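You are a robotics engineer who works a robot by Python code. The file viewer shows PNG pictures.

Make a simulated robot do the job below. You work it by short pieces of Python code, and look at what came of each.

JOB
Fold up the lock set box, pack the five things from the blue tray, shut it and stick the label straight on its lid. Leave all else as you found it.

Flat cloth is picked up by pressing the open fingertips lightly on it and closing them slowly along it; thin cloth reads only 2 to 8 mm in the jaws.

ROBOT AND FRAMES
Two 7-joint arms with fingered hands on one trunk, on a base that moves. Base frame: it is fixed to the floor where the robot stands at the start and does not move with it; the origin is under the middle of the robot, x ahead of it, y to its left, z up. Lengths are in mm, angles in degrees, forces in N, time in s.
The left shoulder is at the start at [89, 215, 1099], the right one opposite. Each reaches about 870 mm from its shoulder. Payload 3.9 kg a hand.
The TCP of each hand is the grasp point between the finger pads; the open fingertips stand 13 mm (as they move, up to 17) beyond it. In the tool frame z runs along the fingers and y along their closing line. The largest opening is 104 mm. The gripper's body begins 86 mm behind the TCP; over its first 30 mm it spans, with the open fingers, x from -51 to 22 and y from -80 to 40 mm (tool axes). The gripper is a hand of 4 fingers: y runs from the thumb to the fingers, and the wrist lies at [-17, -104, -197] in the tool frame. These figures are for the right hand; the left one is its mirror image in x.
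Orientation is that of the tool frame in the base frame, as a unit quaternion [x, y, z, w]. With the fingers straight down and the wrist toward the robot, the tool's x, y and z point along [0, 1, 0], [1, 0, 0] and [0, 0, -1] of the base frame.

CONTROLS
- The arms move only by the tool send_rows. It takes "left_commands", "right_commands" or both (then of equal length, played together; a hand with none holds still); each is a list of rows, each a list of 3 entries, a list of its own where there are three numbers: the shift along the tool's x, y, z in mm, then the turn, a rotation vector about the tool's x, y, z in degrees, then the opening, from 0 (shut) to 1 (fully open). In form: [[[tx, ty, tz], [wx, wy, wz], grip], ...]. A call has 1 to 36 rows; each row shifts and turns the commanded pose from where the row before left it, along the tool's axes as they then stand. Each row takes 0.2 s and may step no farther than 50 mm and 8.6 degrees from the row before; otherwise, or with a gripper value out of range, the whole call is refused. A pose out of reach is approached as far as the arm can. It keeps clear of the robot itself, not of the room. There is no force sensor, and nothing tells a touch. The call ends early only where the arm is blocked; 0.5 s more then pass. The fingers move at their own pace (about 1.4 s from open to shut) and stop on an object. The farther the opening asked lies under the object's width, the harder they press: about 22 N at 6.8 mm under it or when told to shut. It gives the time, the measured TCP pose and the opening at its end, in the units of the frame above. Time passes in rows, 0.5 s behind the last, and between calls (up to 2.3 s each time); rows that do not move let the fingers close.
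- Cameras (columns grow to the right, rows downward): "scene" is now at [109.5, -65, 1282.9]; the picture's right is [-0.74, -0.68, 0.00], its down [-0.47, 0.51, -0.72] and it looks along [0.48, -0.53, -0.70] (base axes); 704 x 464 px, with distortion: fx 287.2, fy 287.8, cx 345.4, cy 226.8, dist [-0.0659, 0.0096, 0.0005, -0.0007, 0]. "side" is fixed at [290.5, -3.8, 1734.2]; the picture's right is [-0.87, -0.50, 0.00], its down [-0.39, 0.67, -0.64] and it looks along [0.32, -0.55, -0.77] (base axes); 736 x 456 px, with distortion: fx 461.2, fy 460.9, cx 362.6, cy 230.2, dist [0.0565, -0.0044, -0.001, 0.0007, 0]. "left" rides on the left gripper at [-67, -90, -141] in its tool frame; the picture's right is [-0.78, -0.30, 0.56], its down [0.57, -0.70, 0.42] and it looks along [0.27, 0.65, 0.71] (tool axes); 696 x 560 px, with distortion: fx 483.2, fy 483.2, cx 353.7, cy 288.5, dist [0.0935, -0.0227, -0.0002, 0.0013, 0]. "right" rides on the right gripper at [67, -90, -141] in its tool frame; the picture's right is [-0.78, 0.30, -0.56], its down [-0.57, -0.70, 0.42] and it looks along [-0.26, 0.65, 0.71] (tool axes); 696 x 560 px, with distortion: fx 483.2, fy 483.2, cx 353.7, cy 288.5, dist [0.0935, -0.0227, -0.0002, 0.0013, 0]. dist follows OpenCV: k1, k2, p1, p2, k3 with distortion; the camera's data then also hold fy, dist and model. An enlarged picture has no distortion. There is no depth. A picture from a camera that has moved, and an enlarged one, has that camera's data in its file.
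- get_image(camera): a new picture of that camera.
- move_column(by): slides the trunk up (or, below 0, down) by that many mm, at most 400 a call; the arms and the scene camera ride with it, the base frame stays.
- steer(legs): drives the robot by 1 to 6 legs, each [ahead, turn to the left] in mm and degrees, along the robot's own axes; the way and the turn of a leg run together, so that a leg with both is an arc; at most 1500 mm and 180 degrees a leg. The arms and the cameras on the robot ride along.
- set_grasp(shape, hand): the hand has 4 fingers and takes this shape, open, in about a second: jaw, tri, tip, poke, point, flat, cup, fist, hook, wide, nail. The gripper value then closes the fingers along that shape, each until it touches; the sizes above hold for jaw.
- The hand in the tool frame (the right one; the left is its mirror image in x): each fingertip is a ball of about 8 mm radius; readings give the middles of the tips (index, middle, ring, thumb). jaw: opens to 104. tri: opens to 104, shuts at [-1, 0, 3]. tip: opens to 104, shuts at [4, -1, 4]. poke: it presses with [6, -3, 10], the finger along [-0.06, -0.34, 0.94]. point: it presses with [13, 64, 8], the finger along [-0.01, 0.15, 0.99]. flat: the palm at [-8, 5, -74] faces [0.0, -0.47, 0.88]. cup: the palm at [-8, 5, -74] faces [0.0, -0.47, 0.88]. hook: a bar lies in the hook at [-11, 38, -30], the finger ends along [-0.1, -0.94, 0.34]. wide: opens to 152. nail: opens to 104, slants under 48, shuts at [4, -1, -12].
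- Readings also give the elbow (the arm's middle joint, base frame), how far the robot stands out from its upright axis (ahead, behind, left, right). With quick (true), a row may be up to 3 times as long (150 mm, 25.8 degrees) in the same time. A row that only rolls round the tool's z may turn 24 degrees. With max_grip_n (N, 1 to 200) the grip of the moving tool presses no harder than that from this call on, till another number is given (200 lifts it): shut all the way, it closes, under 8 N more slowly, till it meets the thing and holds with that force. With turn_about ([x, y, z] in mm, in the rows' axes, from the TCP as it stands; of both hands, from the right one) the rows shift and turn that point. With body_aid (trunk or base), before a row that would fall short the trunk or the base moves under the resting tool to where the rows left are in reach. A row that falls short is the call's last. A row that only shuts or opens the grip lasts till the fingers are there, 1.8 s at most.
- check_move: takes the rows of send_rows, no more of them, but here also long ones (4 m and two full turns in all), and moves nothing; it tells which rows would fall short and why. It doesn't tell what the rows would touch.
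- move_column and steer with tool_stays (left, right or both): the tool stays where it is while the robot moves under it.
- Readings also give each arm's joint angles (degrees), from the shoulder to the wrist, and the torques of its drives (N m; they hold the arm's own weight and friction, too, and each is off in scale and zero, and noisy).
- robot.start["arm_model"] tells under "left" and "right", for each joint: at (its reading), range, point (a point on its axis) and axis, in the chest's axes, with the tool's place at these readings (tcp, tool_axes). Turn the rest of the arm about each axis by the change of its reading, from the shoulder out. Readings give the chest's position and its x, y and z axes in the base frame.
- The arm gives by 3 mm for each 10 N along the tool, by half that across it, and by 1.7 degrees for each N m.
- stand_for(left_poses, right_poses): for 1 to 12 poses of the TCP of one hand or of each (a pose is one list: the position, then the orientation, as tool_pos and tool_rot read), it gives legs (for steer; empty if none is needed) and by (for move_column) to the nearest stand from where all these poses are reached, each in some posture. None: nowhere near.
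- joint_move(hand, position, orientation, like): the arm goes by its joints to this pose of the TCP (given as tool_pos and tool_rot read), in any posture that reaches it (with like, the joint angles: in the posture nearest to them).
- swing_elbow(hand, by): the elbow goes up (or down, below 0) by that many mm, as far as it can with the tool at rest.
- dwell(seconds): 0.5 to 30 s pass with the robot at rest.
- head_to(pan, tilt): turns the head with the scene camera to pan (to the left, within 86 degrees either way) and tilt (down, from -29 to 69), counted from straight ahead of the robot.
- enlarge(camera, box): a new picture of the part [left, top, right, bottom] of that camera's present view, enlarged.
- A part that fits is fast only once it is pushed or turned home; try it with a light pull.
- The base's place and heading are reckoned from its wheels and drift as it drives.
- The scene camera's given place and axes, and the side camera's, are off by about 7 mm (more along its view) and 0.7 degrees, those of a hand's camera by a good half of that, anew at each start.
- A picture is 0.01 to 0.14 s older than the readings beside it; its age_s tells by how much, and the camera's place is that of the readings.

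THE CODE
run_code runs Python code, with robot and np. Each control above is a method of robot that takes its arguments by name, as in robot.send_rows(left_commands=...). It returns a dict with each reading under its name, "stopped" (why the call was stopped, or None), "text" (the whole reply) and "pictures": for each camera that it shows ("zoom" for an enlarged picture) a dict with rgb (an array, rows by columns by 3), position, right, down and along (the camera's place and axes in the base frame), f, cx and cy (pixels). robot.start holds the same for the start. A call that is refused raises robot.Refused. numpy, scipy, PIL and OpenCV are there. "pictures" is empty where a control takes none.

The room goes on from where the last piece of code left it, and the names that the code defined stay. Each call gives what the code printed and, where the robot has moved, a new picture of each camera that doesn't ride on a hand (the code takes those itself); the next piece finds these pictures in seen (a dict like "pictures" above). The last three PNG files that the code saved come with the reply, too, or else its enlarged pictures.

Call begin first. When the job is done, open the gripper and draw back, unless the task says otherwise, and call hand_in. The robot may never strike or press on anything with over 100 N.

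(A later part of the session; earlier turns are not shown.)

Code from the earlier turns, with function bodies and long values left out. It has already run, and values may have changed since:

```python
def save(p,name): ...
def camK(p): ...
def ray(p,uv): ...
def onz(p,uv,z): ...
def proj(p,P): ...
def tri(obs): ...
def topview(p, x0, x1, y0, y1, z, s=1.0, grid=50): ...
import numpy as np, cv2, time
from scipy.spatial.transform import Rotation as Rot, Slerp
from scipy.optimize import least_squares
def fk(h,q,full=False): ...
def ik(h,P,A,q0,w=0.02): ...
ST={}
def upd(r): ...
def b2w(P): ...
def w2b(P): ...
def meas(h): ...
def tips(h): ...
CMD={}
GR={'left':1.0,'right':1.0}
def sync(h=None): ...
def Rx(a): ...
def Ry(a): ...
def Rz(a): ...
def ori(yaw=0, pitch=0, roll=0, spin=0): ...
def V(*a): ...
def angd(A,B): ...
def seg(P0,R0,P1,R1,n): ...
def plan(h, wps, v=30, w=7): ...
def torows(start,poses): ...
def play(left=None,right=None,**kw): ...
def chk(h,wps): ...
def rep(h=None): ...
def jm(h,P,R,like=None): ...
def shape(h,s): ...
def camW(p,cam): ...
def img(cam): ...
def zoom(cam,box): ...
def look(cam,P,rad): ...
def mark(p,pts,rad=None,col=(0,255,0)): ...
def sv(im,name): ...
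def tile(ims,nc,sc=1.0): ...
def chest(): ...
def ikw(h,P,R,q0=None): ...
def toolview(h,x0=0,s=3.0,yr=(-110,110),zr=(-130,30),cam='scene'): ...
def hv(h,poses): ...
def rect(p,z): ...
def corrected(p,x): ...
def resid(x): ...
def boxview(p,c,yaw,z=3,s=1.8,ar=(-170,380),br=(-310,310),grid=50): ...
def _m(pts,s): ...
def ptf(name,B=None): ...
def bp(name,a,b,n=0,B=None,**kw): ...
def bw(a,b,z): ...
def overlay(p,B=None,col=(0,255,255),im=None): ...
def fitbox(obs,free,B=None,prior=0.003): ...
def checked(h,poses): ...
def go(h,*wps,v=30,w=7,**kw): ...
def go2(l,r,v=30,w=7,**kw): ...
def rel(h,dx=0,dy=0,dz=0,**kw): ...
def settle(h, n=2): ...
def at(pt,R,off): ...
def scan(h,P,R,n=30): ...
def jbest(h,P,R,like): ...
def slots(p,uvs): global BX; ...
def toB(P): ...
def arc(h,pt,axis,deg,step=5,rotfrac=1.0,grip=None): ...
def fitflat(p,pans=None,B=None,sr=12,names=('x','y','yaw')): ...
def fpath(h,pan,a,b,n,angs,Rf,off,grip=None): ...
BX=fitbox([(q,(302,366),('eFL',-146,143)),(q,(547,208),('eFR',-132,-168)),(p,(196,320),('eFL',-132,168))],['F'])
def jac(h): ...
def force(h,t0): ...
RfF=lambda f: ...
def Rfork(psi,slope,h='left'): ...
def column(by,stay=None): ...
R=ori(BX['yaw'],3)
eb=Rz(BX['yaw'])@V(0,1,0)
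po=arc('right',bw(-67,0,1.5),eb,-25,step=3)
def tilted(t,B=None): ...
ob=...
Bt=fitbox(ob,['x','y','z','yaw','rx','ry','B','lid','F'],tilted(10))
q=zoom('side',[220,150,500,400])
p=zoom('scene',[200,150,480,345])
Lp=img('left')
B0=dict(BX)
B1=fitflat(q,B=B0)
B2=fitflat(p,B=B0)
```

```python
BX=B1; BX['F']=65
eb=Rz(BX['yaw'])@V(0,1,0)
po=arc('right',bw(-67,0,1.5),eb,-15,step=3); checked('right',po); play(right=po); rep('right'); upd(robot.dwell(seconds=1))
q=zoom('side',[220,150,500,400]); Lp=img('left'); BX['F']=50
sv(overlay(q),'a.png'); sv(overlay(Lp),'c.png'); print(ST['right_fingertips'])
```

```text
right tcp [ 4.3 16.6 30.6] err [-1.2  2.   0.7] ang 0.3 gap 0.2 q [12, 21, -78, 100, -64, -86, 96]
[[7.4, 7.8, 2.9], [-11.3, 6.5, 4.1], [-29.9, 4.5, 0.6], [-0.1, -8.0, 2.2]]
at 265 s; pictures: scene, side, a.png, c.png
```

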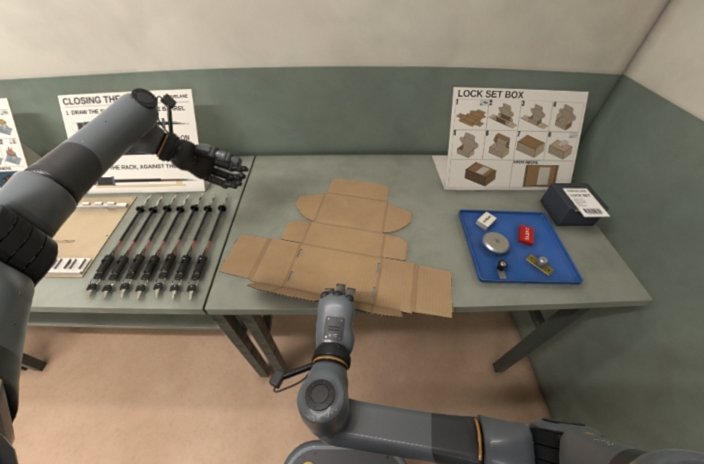

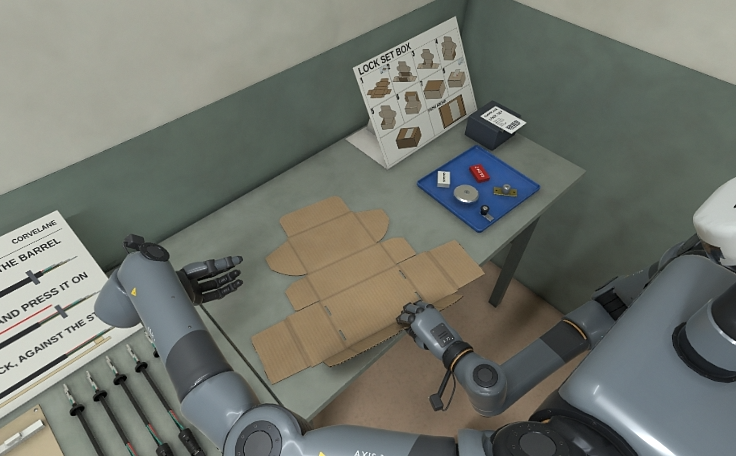

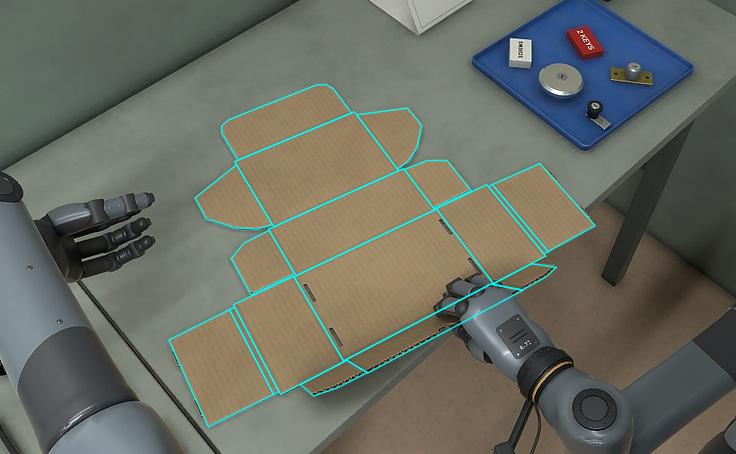

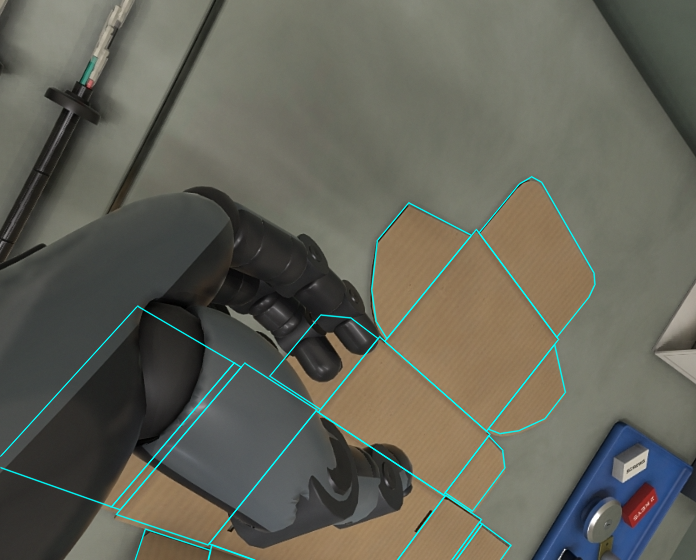

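```python
P0,R0=CMD['right']
Q=Rot.from_rotvec(eb*np.radians(20)).as_matrix()
go('right',(P0+V(10,0,180),Q@R0),v=10); rep('right'); upd(robot.dwell(seconds=1.5))
q=zoom('side',[220,150,500,400]); Lp=img('left'); p=zoom('scene',[200,130,480,345])
sv(q,'a.png'); sv(Lp,'b.png'); sv(p,'c.png'); print(ST['right_fingertips'])
```

```text
right tcp [ 15.   16.8 207.4] err [-0.5  2.3 -2.5] ang 0.3 gap 0.2 q [20, 6, -60, 126, -38, -105, 57]
[[6.8, 7.1, 3.9], [-10.5, 5.0, 3.8], [-30.6, 4.2, 0.6], [1.1, -6.8, 3.0]]
at 271 s; pictures: scene, side, a.png, b.png, c.png
```

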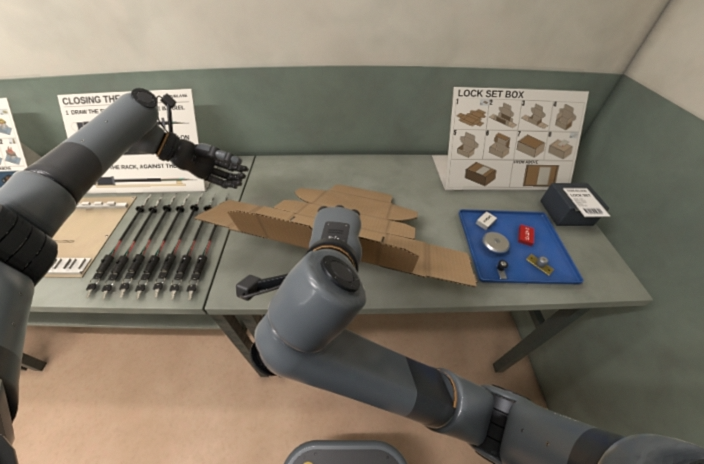

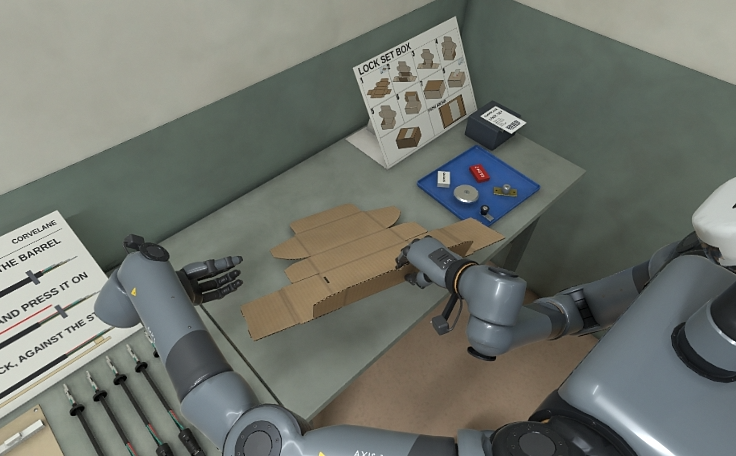

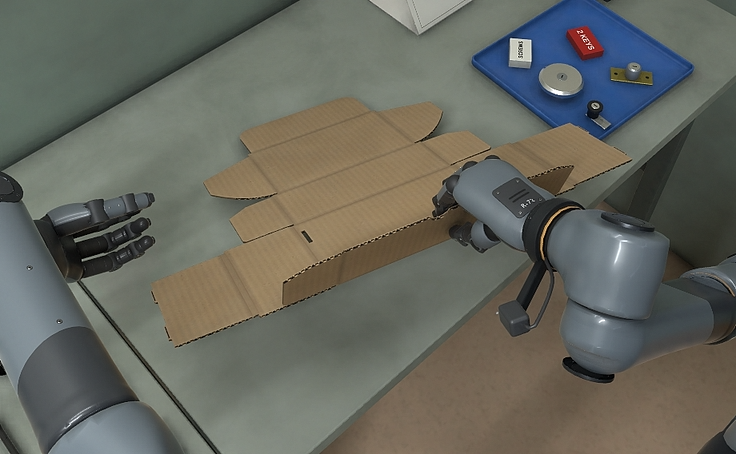

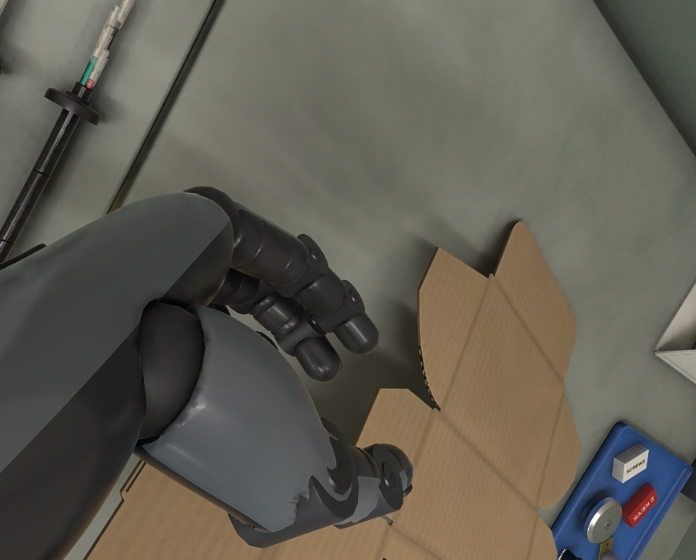

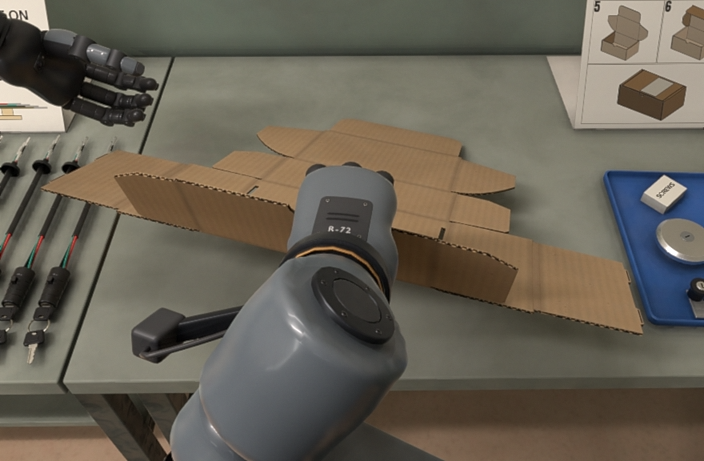

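```python
def fitbox(obs,free,B=None,prior=0.003,loss='soft_l1'):
    B=dict(B or BX); x0=np.array([B.get(k,0.) for k in free],float)
    def f(d):
        b=dict(B); b.update(zip(free,x0+d)); out=[]
        for p,uv,(n,a,bb) in obs:
            P=bp(n,a,bb,0,b); out+=list((proj(p,P)[0]-uv)*np.linalg.norm(P-p['position'])/p['f'])
        return np.r_[out,prior*d]
    s=least_squares(f,np.zeros(len(x0)),loss=loss,f_scale=1.5); B.update({k:round(float(v),1) for k,v in zip(free,x0+s.x)})
    print({k:B[k] for k in free},'res',np.linalg.norm(s.fun[:2*len(obs)].reshape(-1,2),axis=1)); return B
ob=[(q,(204,182),('dL',247,172)),(q,(213,194),('dL',207,172)),(q,(250,155),('lid',280,98)),(q,(153,283),('iL',62,281)),(q,(176,346),('iL',-62,281)),(q,(571,124),('iR',62,-281)),(q,(632,161),('iR',-62,-281)),(q,(306,237),('floor',35,102.5)),(q,(283,283),('eFL',-132,168)),(q,(573,166),('eFR',-132,-168)),(q,(430,102),('dR',247,-172)),(q,(231,220),('eBL',132,168)),(q,(243,241),('eBL',70,168)),
(Lp,(438,247),('dL',247,172)),(Lp,(419,291),('dL',207,172)),(Lp,(380,389),('eBL',132,168)),(Lp,(490,276),('lid',280,98)),(p,(42,190),('iL',-62,281)),(p,(643,333),('iR',-62,-281)),(p,(624,263),('iR',62,-281)),(p,(441,234),('floor',35,-102.5)),(p,(253,190),('floor',35,102.5))]
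B0=dict(BX); B0.update(z=140,ry=28,x=85)
Bt=fitbox(ob,['x','y','z','yaw','rx','ry','B','lid','F','oL','oR'],B0)
for n,a,b in [('floor',-67,109),('floor',67,109),('eBL',132,168),('lid',150,98),('lid',190,98),('dL',207,172),('dL',247,172),('tuck',358,0),('iL',62,281)]: print(n,a,b,bp(n,a,b,0,Bt),toB(bp(n,a,b,0,Bt)))
```

```text
{'x': 89.3, 'y': 22.3, 'z': 147.3, 'yaw': -16.5, 'rx': 0.6, 'ry': 23.2, 'B': -2.3, 'lid': 1.5, 'F': 55.8, 'oL': -0.4, 'oR': -0.6} res [1.1 2.  0.4 2.8 2.  2.1 3.  1.9 0.6 1.8 2.1 0.9 2.1 0.7 1.3 2.1 2.6 1.2 3.5 1.2 1.5 0.9]
floor -67 109 [ 61.1 144.  176.3] [-63.3 112.4 176.3]
floor 67 109 [179.4 109.6 123.5] [ 59.6 105.  123.5]
eBL 132 168 [252.5 149.8  96.2] [122.  160.3  96.2]
lid 150 98 [248.2  78.1  87.7] [133.7  89.5  87.7]
lid 190 98 [283.3  67.9  71.4] [170.1  87.3  71.4]
dL 207 172 [319.2 134.5  65.3] [190.4 160.2  65.3]
dL 247 172 [354.3 124.3  49. ] [226.9 158.   49. ]
tuck 358 0 [402.8 -69.    2.1] [317.  -19.8   2.1]
iL 62 281 [223.4 275.9 126.2] [ 65.7 276.9 126.2]
at 271 s; pictures: none, as the robot has not moved
```

```python
P0,R0=CMD['right']
print(chk('right',[(P0+V(-45,-50,15),Rz(20)@R0)]))
go('right',(P0+V(-45,-50,15),Rz(20)@R0),v=6,w=2); rep('right'); upd(robot.dwell(seconds=1.0))
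def moved(B,Pa,Ra,Pb,Rb):
    R,t=ptf('floor',B); D=Rb@Ra.T; R2=D@R; t2=Pb+D@(t-Pa); e=Rot.from_matrix(R2).as_euler('ZXY',degrees=True)
    B=dict(B); B.update(x=t2[0],y=t2[1],z=t2[2]-1.5,yaw=e[0],rx=e[1],ry=e[2]); return B
B2=moved(Bt,P0,R0,*CMD['right']); B2['ry']+=2
q=zoom('side',[220,150,520,400]); Lp=img('left'); p=zoom('scene',[200,130,500,345])
sv(overlay(q,B2),'a.png'); sv(overlay(Lp,B2),'b.png'); sv(overlay(p,B2),'c.png'); print(ST['right_fingertips'])
```

```text
right hand would fall short: row 1 (row 1: the arm would meet the robot's body; short by 13.0 mm and 4.0 degrees; the last pose is in reach with the trunk moved by -50.0 mm; with body_aid the robot looks for a place from which the rows are in reach)
right fingertips at the last pose, as now bent (base frame): [[413.0, -509.0, 1022.0], [410.0, -527.0, 1021.0], [406.0, -546.0, 1024.0], [399.0, -514.0, 1017.0]]
right hand would fall short: row 11, 12 (row 11: the arm would meet the robot's body; short by 6.0 mm and 2.0 degrees; the last pose is in reach with the trunk moved by -50.0 mm; with body_aid the robot looks for a place from which the rows are in reach)
Traceback (most recent call last):
  File "code40", line 4, in <module>
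    go('right',(P0+V(-45,-50,15),Rz(20)@R0),v=6,w=2); rep('right'); upd(robot.dwell(seconds=1.0))
    ~~^^^^^^^^^^^^^^^^^^^^^^^^^^^^^^^^^^^^^^^^^^^^^^
RuntimeError: reach
at 271 s; pictures: scene, side
```

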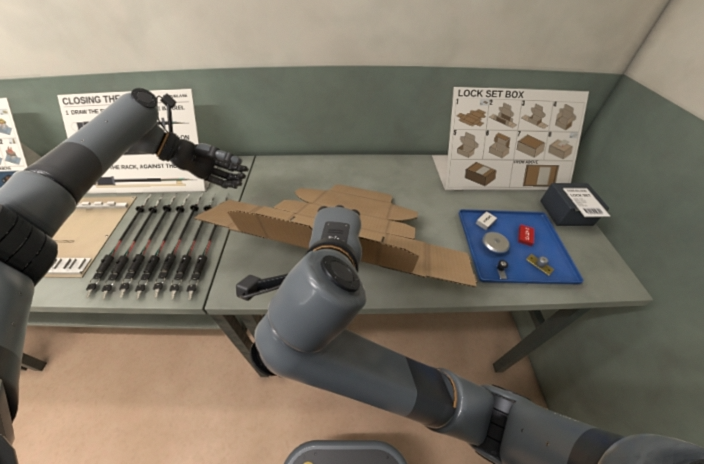

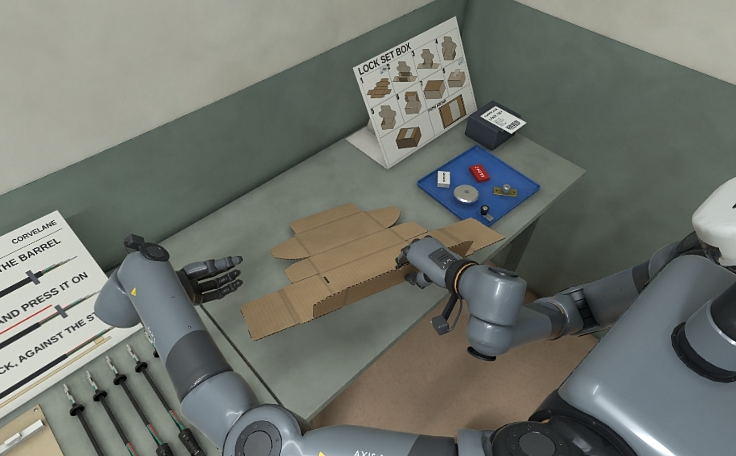

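```python
P0,R0=CMD['right']
go('right',(P0+V(-25,-60,5),Rz(24)@R0),v=6,w=2); rep('right'); upd(robot.dwell(seconds=1.0))
def moved(B,Pa,Ra,Pb,Rb):
    R,t=ptf('floor',B); D=Rb@Ra.T; R2=D@R; t2=Pb+D@(t-Pa); e=Rot.from_matrix(R2).as_euler('ZXY',degrees=True)
    B=dict(B); B.update(x=t2[0],y=t2[1],z=t2[2]-1.5,yaw=e[0],rx=e[1],ry=e[2]); return B
B2=moved(Bt,P0,R0,*CMD['right']); B2['ry']+=0.7
q=zoom('side',[220,150,520,400]); Lp=img('left'); p=zoom('scene',[200,130,500,345])
sv(overlay(q,B2),'a.png'); sv(overlay(Lp,B2),'b.png'); sv(overlay(p,B2),'c.png'); print(ST['right_fingertips'],B2)
```

```text
right hand would fall short: row 11, 12 (row 11: the arm would meet the robot's body; short by 6.0 mm and 2.0 degrees; the last pose is in reach with the trunk moved by -50.0 mm; with body_aid the robot looks for a place from which the rows are in reach)
Traceback (most recent call last):
  File "code41", line 3, in <module>
    go('right',(P0+V(-25,-60,5),Rz(24)@R0),v=6,w=2); rep('right'); upd(robot.dwell(seconds=1.0))
    ~~^^^^^^^^^^^^^^^^^^^^^^^^^^^^^^^^^^^^^^^^^^^^^
RuntimeError: reach
at 271 s; pictures: scene, side
```

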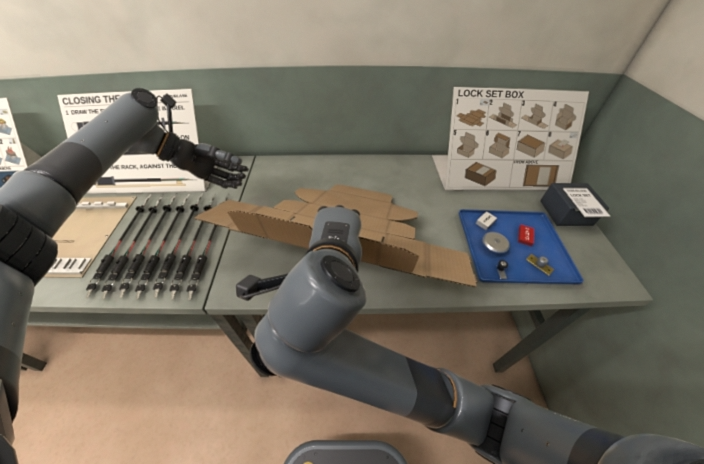

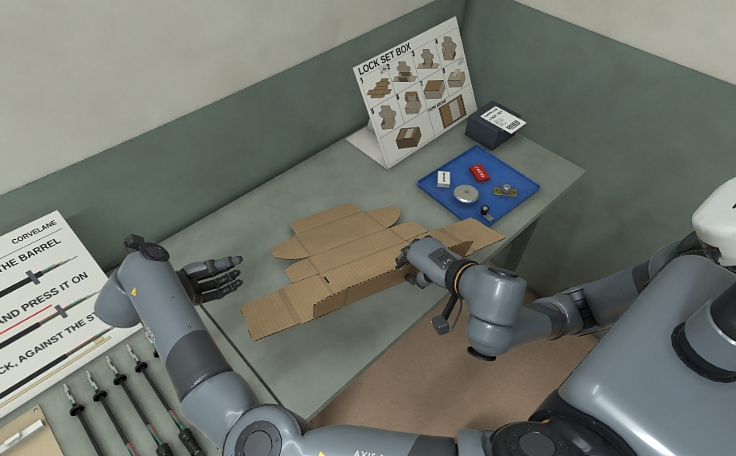

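```python
def ok(h,wps,v=15,w=4):
    po=plan(h,wps,v,w)
    try: checked(h,po); return True
    except RuntimeError: return False
for d,a in [(V(-15,-30,0),24),(V(-20,-10,-10),24),(V(-10,-40,0),26),(V(0,-20,0),24)]:
    print(d,a,ok('right',[(P0+d,Rz(a)@R0)]))
```

```text
[-15. -30.   0.] 24 True
[-20. -10. -10.] 24 True
[-10. -40.   0.] 26 True
[  0. -20.   0.] 24 True
at 271 s; pictures: scene, side
```

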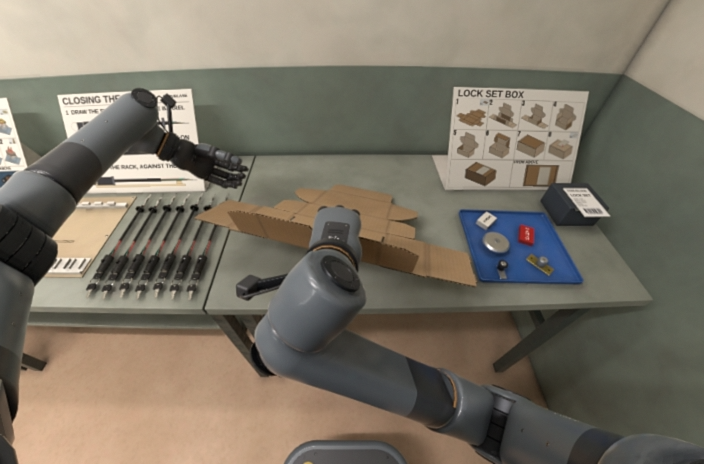

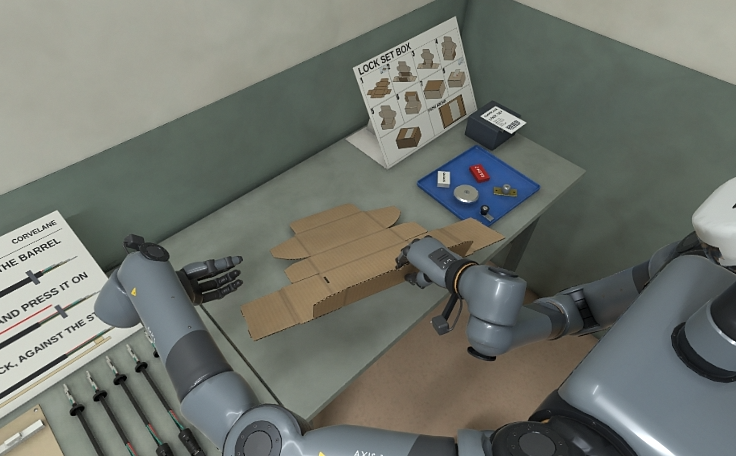

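```python
go('right',(P0+V(-15,-30,0),Rz(24)@R0),v=6,w=2); rep('right'); upd(robot.dwell(seconds=1.0))
def moved(B,Pa,Ra,Pb,Rb):
    R,t=ptf('floor',B); D=Rb@Ra.T; R2=D@R; t2=Pb+D@(t-Pa); e=Rot.from_matrix(R2).as_euler('ZXY',degrees=True)
    B=dict(B); B.update(x=t2[0],y=t2[1],z=t2[2]-1.5,yaw=e[0],rx=e[1],ry=e[2]); return B
B2=moved(Bt,P0,R0,*CMD['right'])
q=zoom('side',[220,150,520,400]); Lp=img('left'); p=zoom('scene',[170,130,500,345])
sv(overlay(q,B2),'a.png'); sv(overlay(Lp,B2),'b.png'); sv(overlay(p,B2),'c.png'); print(ST['right_fingertips'],{k:round(B2[k],1) for k in ['x','y','z','yaw','rx','ry']})
```

```text
right tcp [  1.1 -13.9 208.1] err [ 0.6  1.5 -1.8] ang 0.4 gap 0.2 q [12, 23, -53, 144, -19, -87, 43]
[[6.6, 8.3, 4.3], [-11.0, 5.0, 3.3], [-30.3, 3.4, -0.2], [0.2, -6.8, 3.3]] {'x': np.float64(64.8), 'y': np.float64(21.7), 'z': np.float64(147.3), 'yaw': np.float64(7.5), 'rx': np.float64(0.6), 'ry': np.float64(23.2)}
at 275 s; pictures: scene, side, a.png, b.png, c.png
```

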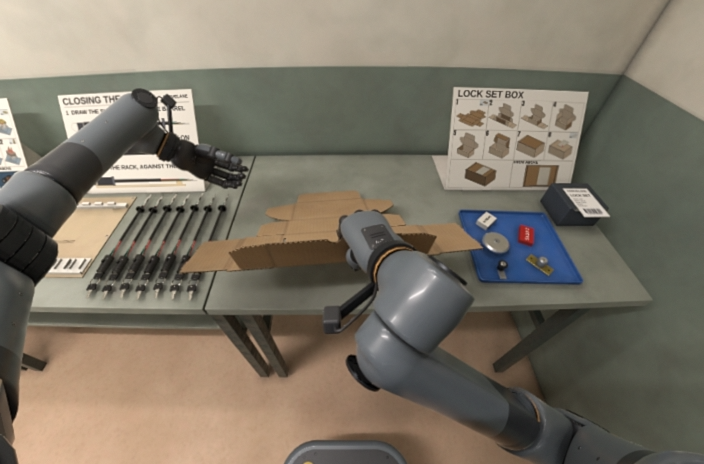

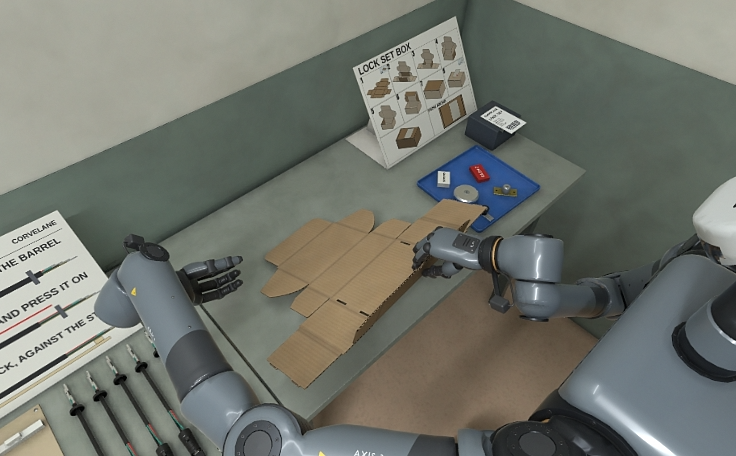

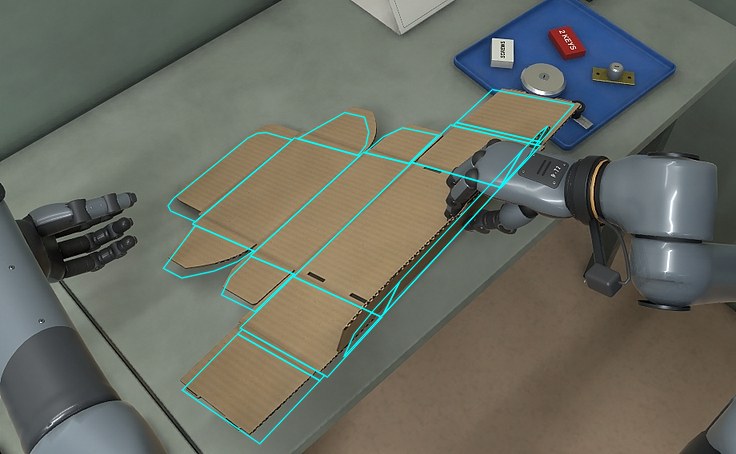

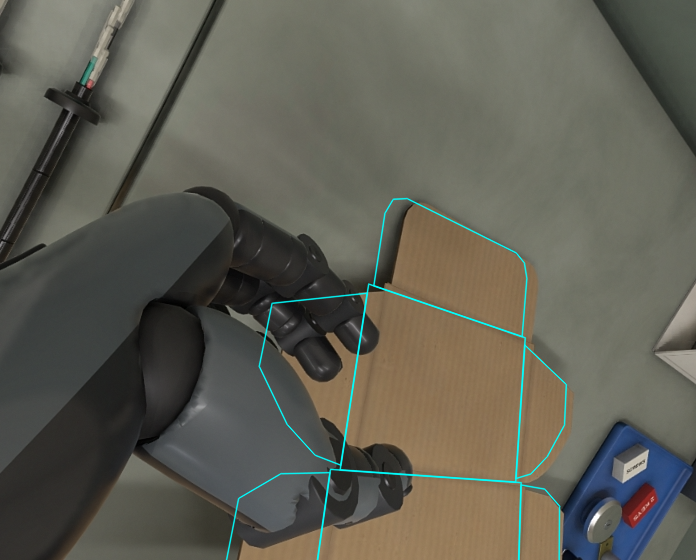

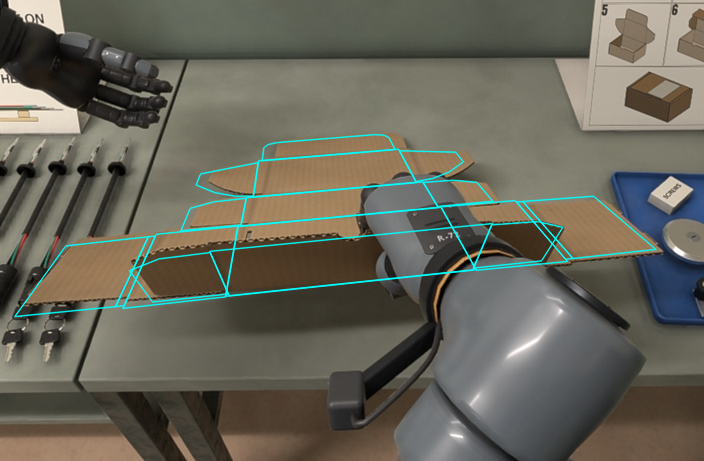

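```python
ob=[(q,(174,262),('dL',247,172)),(q,(181,381),('iL',62,281)),(q,(252,434),('iL',-62,281)),(q,(316,277),('floor',35,102.5)),(q,(357,298),('floor',-35,102.5)),(q,(430,169),('floor',35,-102.5)),(q,(500,89),('iR',62,-281)),(q,(581,104),('iR',-62,-281)),(q,(254,305),('eBL',70,168)),(q,(225,286),('eBL',132,168)),(Lp,(386,284),('lid',280,98)),(p,(24,303),('iL',-62,281)),(p,(662,254),('iR',-62,-281)),(p,(469,150),('dR',247,-172))]
B3=fitbox(ob,['x','y','z','yaw','rx','ry','B','lid'],B2)
BX.update(x=B3['x'],y=B3['y'],yaw=B3['yaw'])
for n,a,b in [('floor',-67,109),('floor',67,109),('eBL',132,168),('lid',150,98),('lid',190,98),('dL',207,172),('dL',247,172),('tuck',358,0),('iL',62,281)]: print(n,a,b,bp(n,a,b,0,B3),toB(bp(n,a,b,0,B3)))
Rf=Rfork(-10,5)
T=bp('lid',190,118,4,B3); print(T,toB(T))
for Pq in [T,T+Rz(BX['yaw'])@V(0,75,7)]:
    print(scan('left',Pq,Rf)[:2])
print(ok('left',[(T+Rz(BX['yaw'])@V(0,85,60),Rf),(T+Rz(BX['yaw'])@V(0,75,7),),(T,)]))
```

```text
{'x': 67.4, 'y': 17.4, 'z': 145.5, 'yaw': 5.2, 'rx': -0.5, 'ry': 24.9, 'B': 0.1, 'lid': 0.7} res [8.2 1.1 1.7 0.5 2.2 3.2 2.  0.3 1.  2.3 2.2 2.1 2.2 4.8]
floor -67 109 [ -3.  120.7 174.3] [-60.8 109.2 174.3]
floor 67 109 [118.1 131.2 117.8] [ 60.8 108.7 117.8]
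eBL 132 168 [171.5 195.1  90.1] [119.8 167.5  90.1]
lid 150 98 [194.1 126.8  83.1] [136.1  97.4  83.1]
lid 190 98 [230.5 129.9  66.8] [172.6  97.3  66.8]
dL 207 172 [239.3 205.   59.2] [188.1 171.2  59.2]
dL 247 172 [275.6 208.2  42.9] [224.7 171.1  42.9]
tuck 358 0 [392.2  45.7  -1. ] [326.   -1.3  -1. ]
iL 62 281 [ 97.5 302.  117.4] [ 55.7 280.7 117.4]
[230.3 150.   70.3] [174.3 117.3  70.3]
[(42, [61, 48, -88, 44, -26, 69, -99], [-106.0, 372.0, 315.0]), (42, [52, 47, -50, 61, 119, -73, 108], [-120.0, 379.0, 294.0])]
[(36, [68, 53, -111, 42, -4, 74, -110], [-106.0, 386.0, 346.0]), (35, [59, 52, -87, 37, -25, 78, -104], [-117.0, 387.0, 315.0])]
True
at 275 s; pictures: scene, side
```

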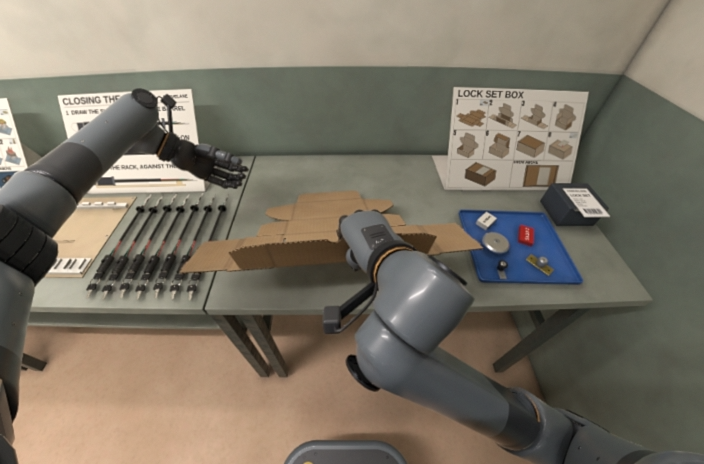

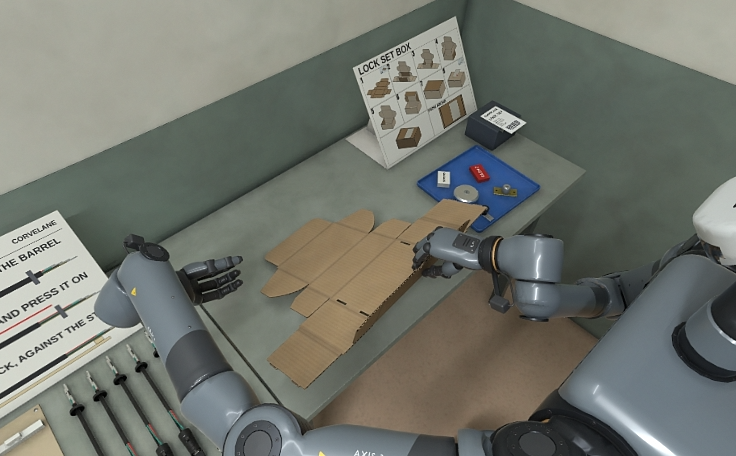

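```python
go('left',(T+Rz(BX['yaw'])@V(0,85,60),Rf),(T+Rz(BX['yaw'])@V(0,75,7),),v=20); rep('left'); print([toB(t) for t in tips('left')])
go('left',(T,),v=10); rep('left'); print([toB(t) for t in tips('left')])
q=zoom('side',[220,180,440,400]); Lp=img('left'); sv(overlay(q,B3),'a.png'); sv(overlay(Lp,B3),'b.png')
```

```text
left tcp [221.  224.3  74.8] err [-2.5 -0.4 -2.5] ang 0.4 gap 36.3 q [53, 52, -53, 54, 126, -78, 100]
[array([175.8, 190.6,  46.2]), array([156.6, 190. ,  50.5]), array([135.4, 192.2,  53.8]), array([176.6, 186.6, 101. ])]
left tcp [228.9 148.8  69.2] err [-1.4 -1.2 -1.1] ang 0.3 gap 36.3 q [55, 49, -57, 60, 124, -70, 106]
[array([176.8, 114.7,  40.6]), array([157.5, 114.1,  44.9]), array([136.3, 116.2,  48.2]), array([177.6, 110.7,  95.3])]
at 279 s; pictures: scene, side, a.png, b.png
```

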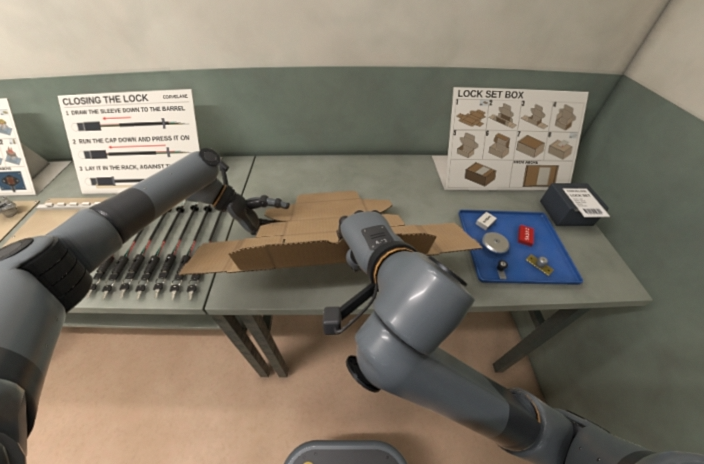

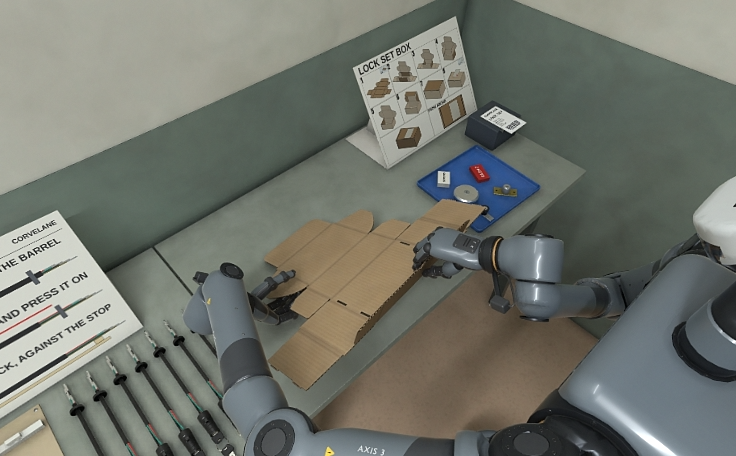

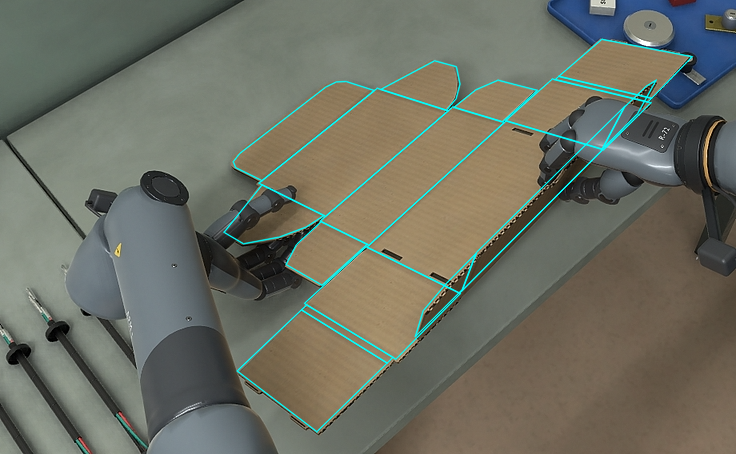

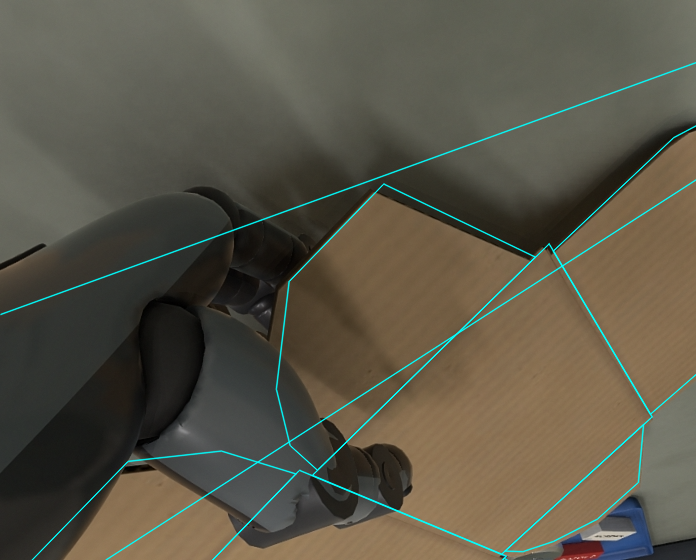

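```python
Pr,Rr_=CMD['right']
lw=[(bw(182,106,100),Rfork(18,3))]
rw=[(Pr+V(14,0,-170),Rz(-3)@Rr_)]
a=plan('left',lw,v=3,w=1.6); b=plan('right',rw,v=9.5); n=len(b)
a=[(p_,r_,GR['left']) for p_,r_ in seg(*CMD['left'],lw[0][0],lw[0][1],n)]
checked('left',a); checked('right',b); play(left=a,right=b); rep(); upd(robot.dwell(seconds=1))
BX.update(x=79,y=16,yaw=3,B=0,F=85); Bg=tilted(15); Bg['B']=8
q=zoom('side',[220,160,500,420]); p=zoom('scene',[170,130,500,345]); sv(overlay(q,Bg),'a.png'); sv(overlay(p,Bg),'b.png')
```

```text
left tcp [238.1 138.5  99. ] err [-0.9 -1.  -1. ] ang 0.2 gap 34.8 q [48, 57, -54, 79, 120, -48, 93]
right tcp [ 13.9 -14.5  38.1] err [-0.6  0.9 -1.8] ang 0.2 gap 0.2 q [-2, 29, -57, 122, -35, -58, 60]
at 284 s; pictures: scene, side, a.png, b.png
```

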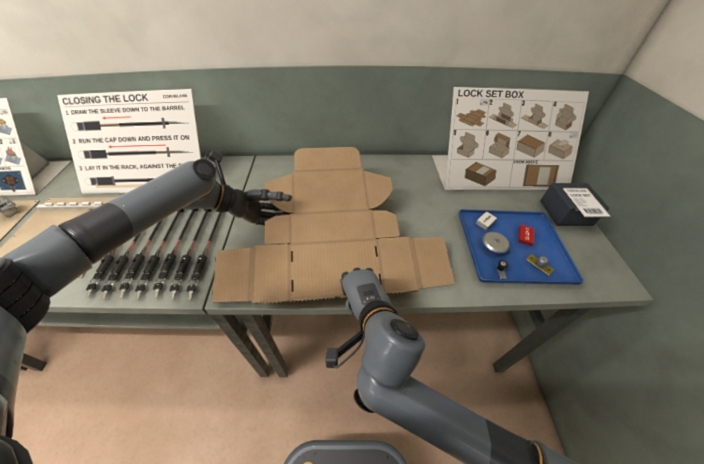

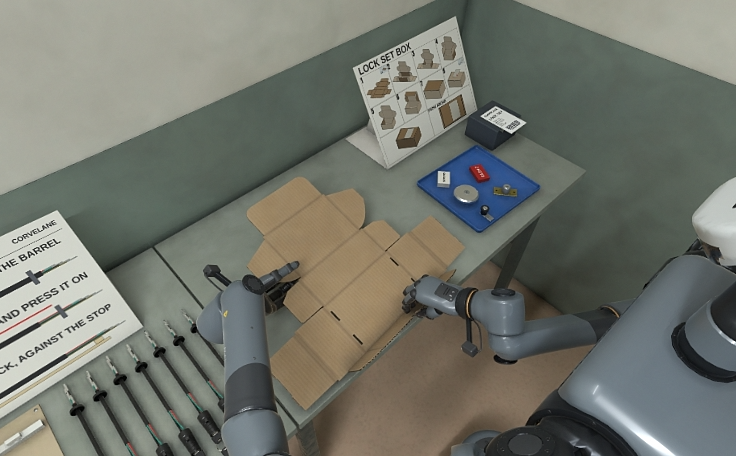

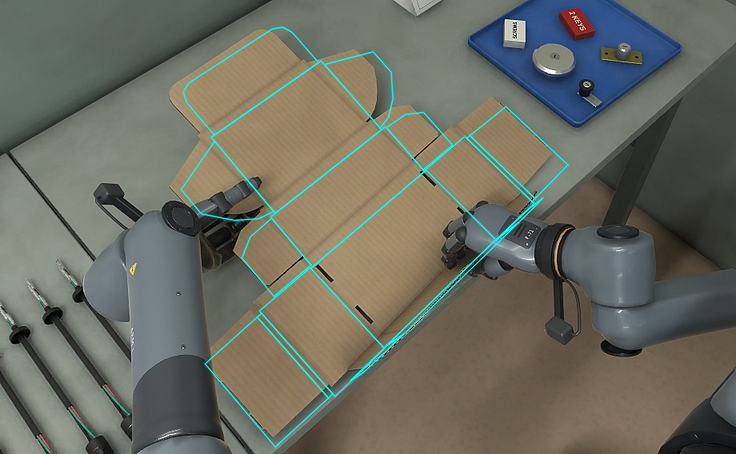

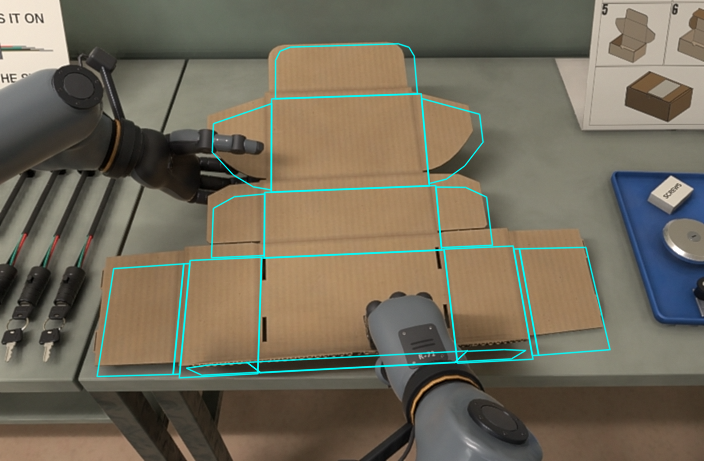

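```python
ob=[(q,(325,274),('floor',35,102.5)),(q,(365,315),('floor',-35,102.5)),(q,(429,179),('floor',35,-102.5)),(q,(273,438),('iL',-62,281)),(q,(493,98),('iR',62,-281)),(q,(553,151),('iR',-62,-281)),(q,(200,133),('lid',280,98)),(q,(170,185),('dL',247,172)),(q,(357,50),('dR',247,-172)),
(p,(264,270),('floor',35,102.5)),(p,(265,329),('floor',-35,102.5)),(p,(438,259),('floor',35,-102.5)),(p,(107,257),('iL',62,281)),(p,(95,365),('iL',-62,281)),(p,(581,230),('iR',62,-281)),(p,(602,327),('iR',-62,-281)),(p,(207,116),('dL',247,172)),(p,(468,103),('dR',247,-172))]
B4=fitbox(ob,['x','y','z','yaw','rx','ry','B','lid','oL','oR'],Bg)
for n,a,b in [('floor',-67,109),('floor',-67,-109),('floor',67,109),('lid',190,98),('iL',-62,281),('iR',-62,-281)]: print(n,a,b,bp(n,a,b,0,B4))
```

```text
{'x': 91.2, 'y': 16.7, 'z': 25.9, 'yaw': 5.4, 'rx': 1.8, 'ry': -16.1, 'B': -2.2, 'lid': 10.5, 'oL': -0.0, 'oR': 0.8} res [0.4 1.5 0.9 0.5 3.3 3.8 0.9 1.  2.5 0.5 0.6 0.5 0.2 1.8 3.9 2.6 1.1 4.3]
floor -67 109 [ 16.8 119.7  12.3]
floor -67 -109 [ 37.3 -97.2   5.4]
floor 67 109 [145.1 130.6  49.4]
lid 190 98 [262.7 129.6  85.5]
iL -62 281 [  5.4 291.2  19. ]
iR -62 -281 [  57.6 -268.1    3.7]
at 284 s; pictures: none, as the robot has not moved
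```

```python
BX.update(x=94,y=17,yaw=5.4,F=80,B=38,lid=10)
rel('right',dz=-7,v=4); go('right',(None,None,0.5),(None,None,1.0)); 
R=ori(BX['yaw'],4)
go('right',(bw(-58,-15,36),R),v=8,w=3); rep('right'); t0=np.array(ST['right_joint torques'])
n=8
a=[(p_,r_,GR['left']) for p_,r_ in seg(*CMD['left'],bw(152,106,100),Rfork(42,5),n)]
b=[(p_,r_,1.0) for p_,r_ in seg(*CMD['right'],bw(-58,-15,6),R,n)]
checked('left',a); checked('right',b); play(left=a,right=b); rep(); print(force('right',t0),[toB(t) for t in tips('right')])
q=zoom('side',[220,160,500,420]); p=zoom('scene',[170,130,500,345]); sv(overlay(q),'a.png'); sv(overlay(p),'b.png')
```

```text
right tcp [37.8 -3.1 35.1] err [ 0.2  0.3 -0.9] ang 0.2 gap 96.5 q [9, 16, -52, 116, -15, -83, 51]
left tcp [232.1 136.6 100.5] err [-3.3 -0.2  0.5] ang 0.6 gap 35.5 q [41, 60, -52, 89, 114, -29, 78]
right tcp [35.5 -2.  19.5] err [-2.2  1.4 13.5] ang 2.2 gap 94.1 q [8, 16, -54, 114, -18, -79, 54]
[ 8.4  7.6 15.6] [array([-1.9, -1.3, 22.5]), array([  4.3, -24.1,  23.8]), array([ -0.3, -48.5,  25.8]), array([-116.8,  -11.6,   12.7])]
at 297 s; pictures: scene, side, a.png, b.png
```

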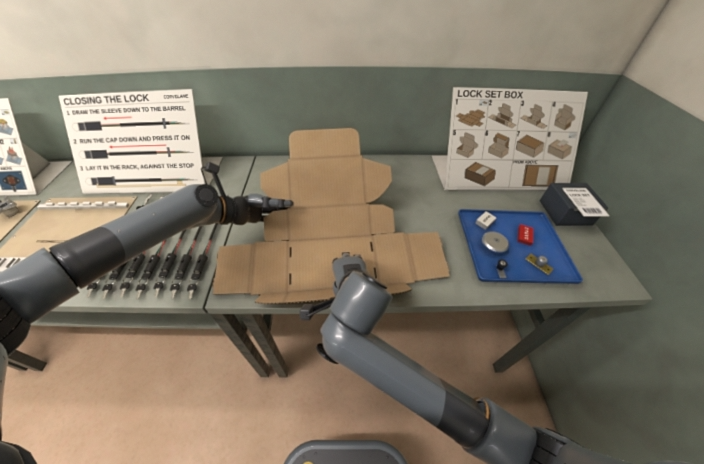

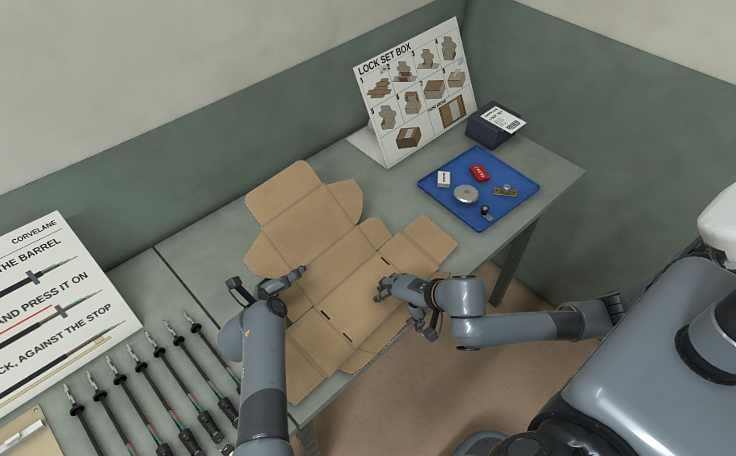

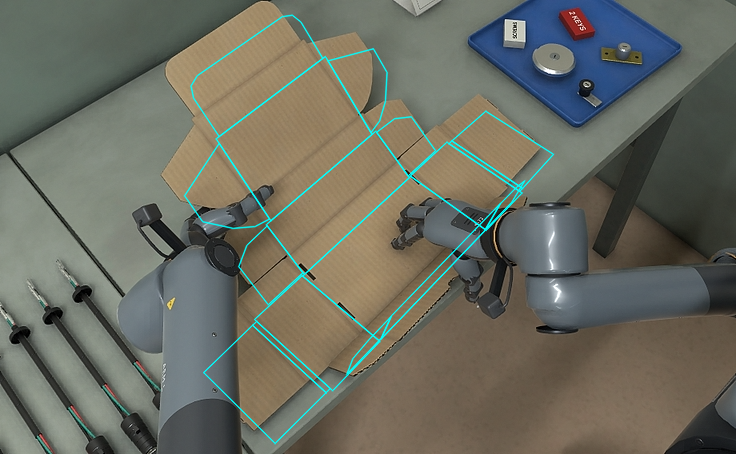

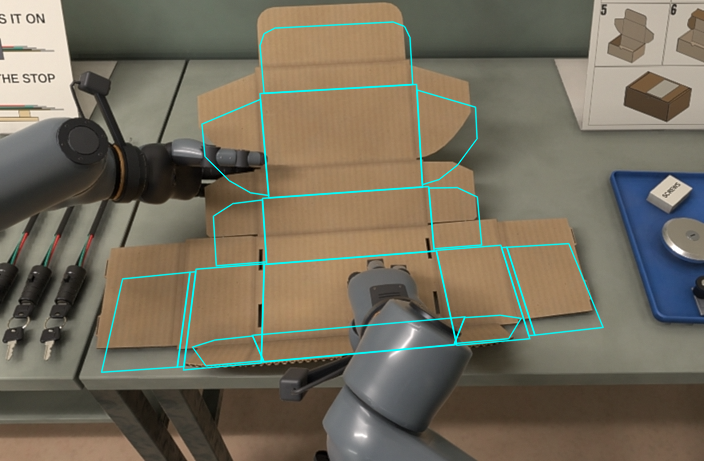

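```python
ob=[(q,(307,271),('floor',35,102.5)),(q,(346,310),('floor',-35,102.5)),(q,(412,177),('floor',35,-102.5)),(q,(251,432),('iL',-62,281)),(q,(480,95),('iR',62,-281)),(q,(540,147),('iR',-62,-281)),(q,(191,119),('lid',280,98)),(q,(161,178),('dL',247,172)),(q,(357,32),('dR',247,-172)),
(p,(261,260),('floor',35,102.5)),(p,(260,316),('floor',-35,102.5)),(p,(429,248),('floor',35,-102.5)),(p,(436,302),('floor',-35,-102.5)),(p,(111,248),('iL',62,281)),(p,(98,347),('iL',-62,281)),(p,(570,219),('iR',62,-281)),(p,(593,311),('iR',-62,-281)),(p,(197,95),('dL',247,172)),(p,(469,82),('dR',247,-172)),(q,(350,376),('eFL',-146,143)),(p,(183,366),('eFL',-132,168))]
B5=fitbox(ob,['x','y','z','yaw','rx','ry','B','lid','oL','oR','F'],B4)
for n,a,b in [('floor',-67,109),('floor',-67,-109),('floor',67,109),('lid',190,98),('iL',-62,281),('iR',-62,-281)]: print(n,a,b,bp(n,a,b,0,B5))
print(tips('left'),tips('right'))
sv(overlay(look('side',meas('right')[0]+V(0,0,20),110),B5),'a.png'); sv(overlay(img('right'),B5),'b.png'); sv(overlay(img('left'),B5),'c.png')
```

```text
{'x': 113.7, 'y': 27.1, 'z': 15.9, 'yaw': 3.9, 'rx': -1.2, 'ry': -12.1, 'B': 30.0, 'lid': -7.6, 'oL': 2.0, 'oR': 0.8, 'F': 55.3} res [ 2.   2.7  1.1  1.   2.5  4.2  1.6  3.2  1.3  0.7  1.7  0.7  0.4  2.5  1.9  3.8  1.4  3.4  0.8 30.3  1.1]
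floor -67 109 [ 40.9 131.1   1.1]
floor -67 -109 [ 55.8 -86.4   5.6]
floor 67 109 [171.6 140.6  29.2]
lid 190 98 [266.6 137.7 107.7]
iL -62 281 [ 32.9 302.9   4.4]
iR -62 -281 [  71.8 -257.6   12.6]
[[256.3 136.3  85.9]
 [242.  135.8  73.5]
 [225.6 140.3  60. ]
 [214.5 129.8 120.1]] [[ 92.2  15.5  22.5]
 [100.5  -6.6  23.8]
 [ 98.3 -31.3  25.8]
 [-21.2  -5.5  12.7]]
at 300 s; pictures: a.png, b.png, c.png
```

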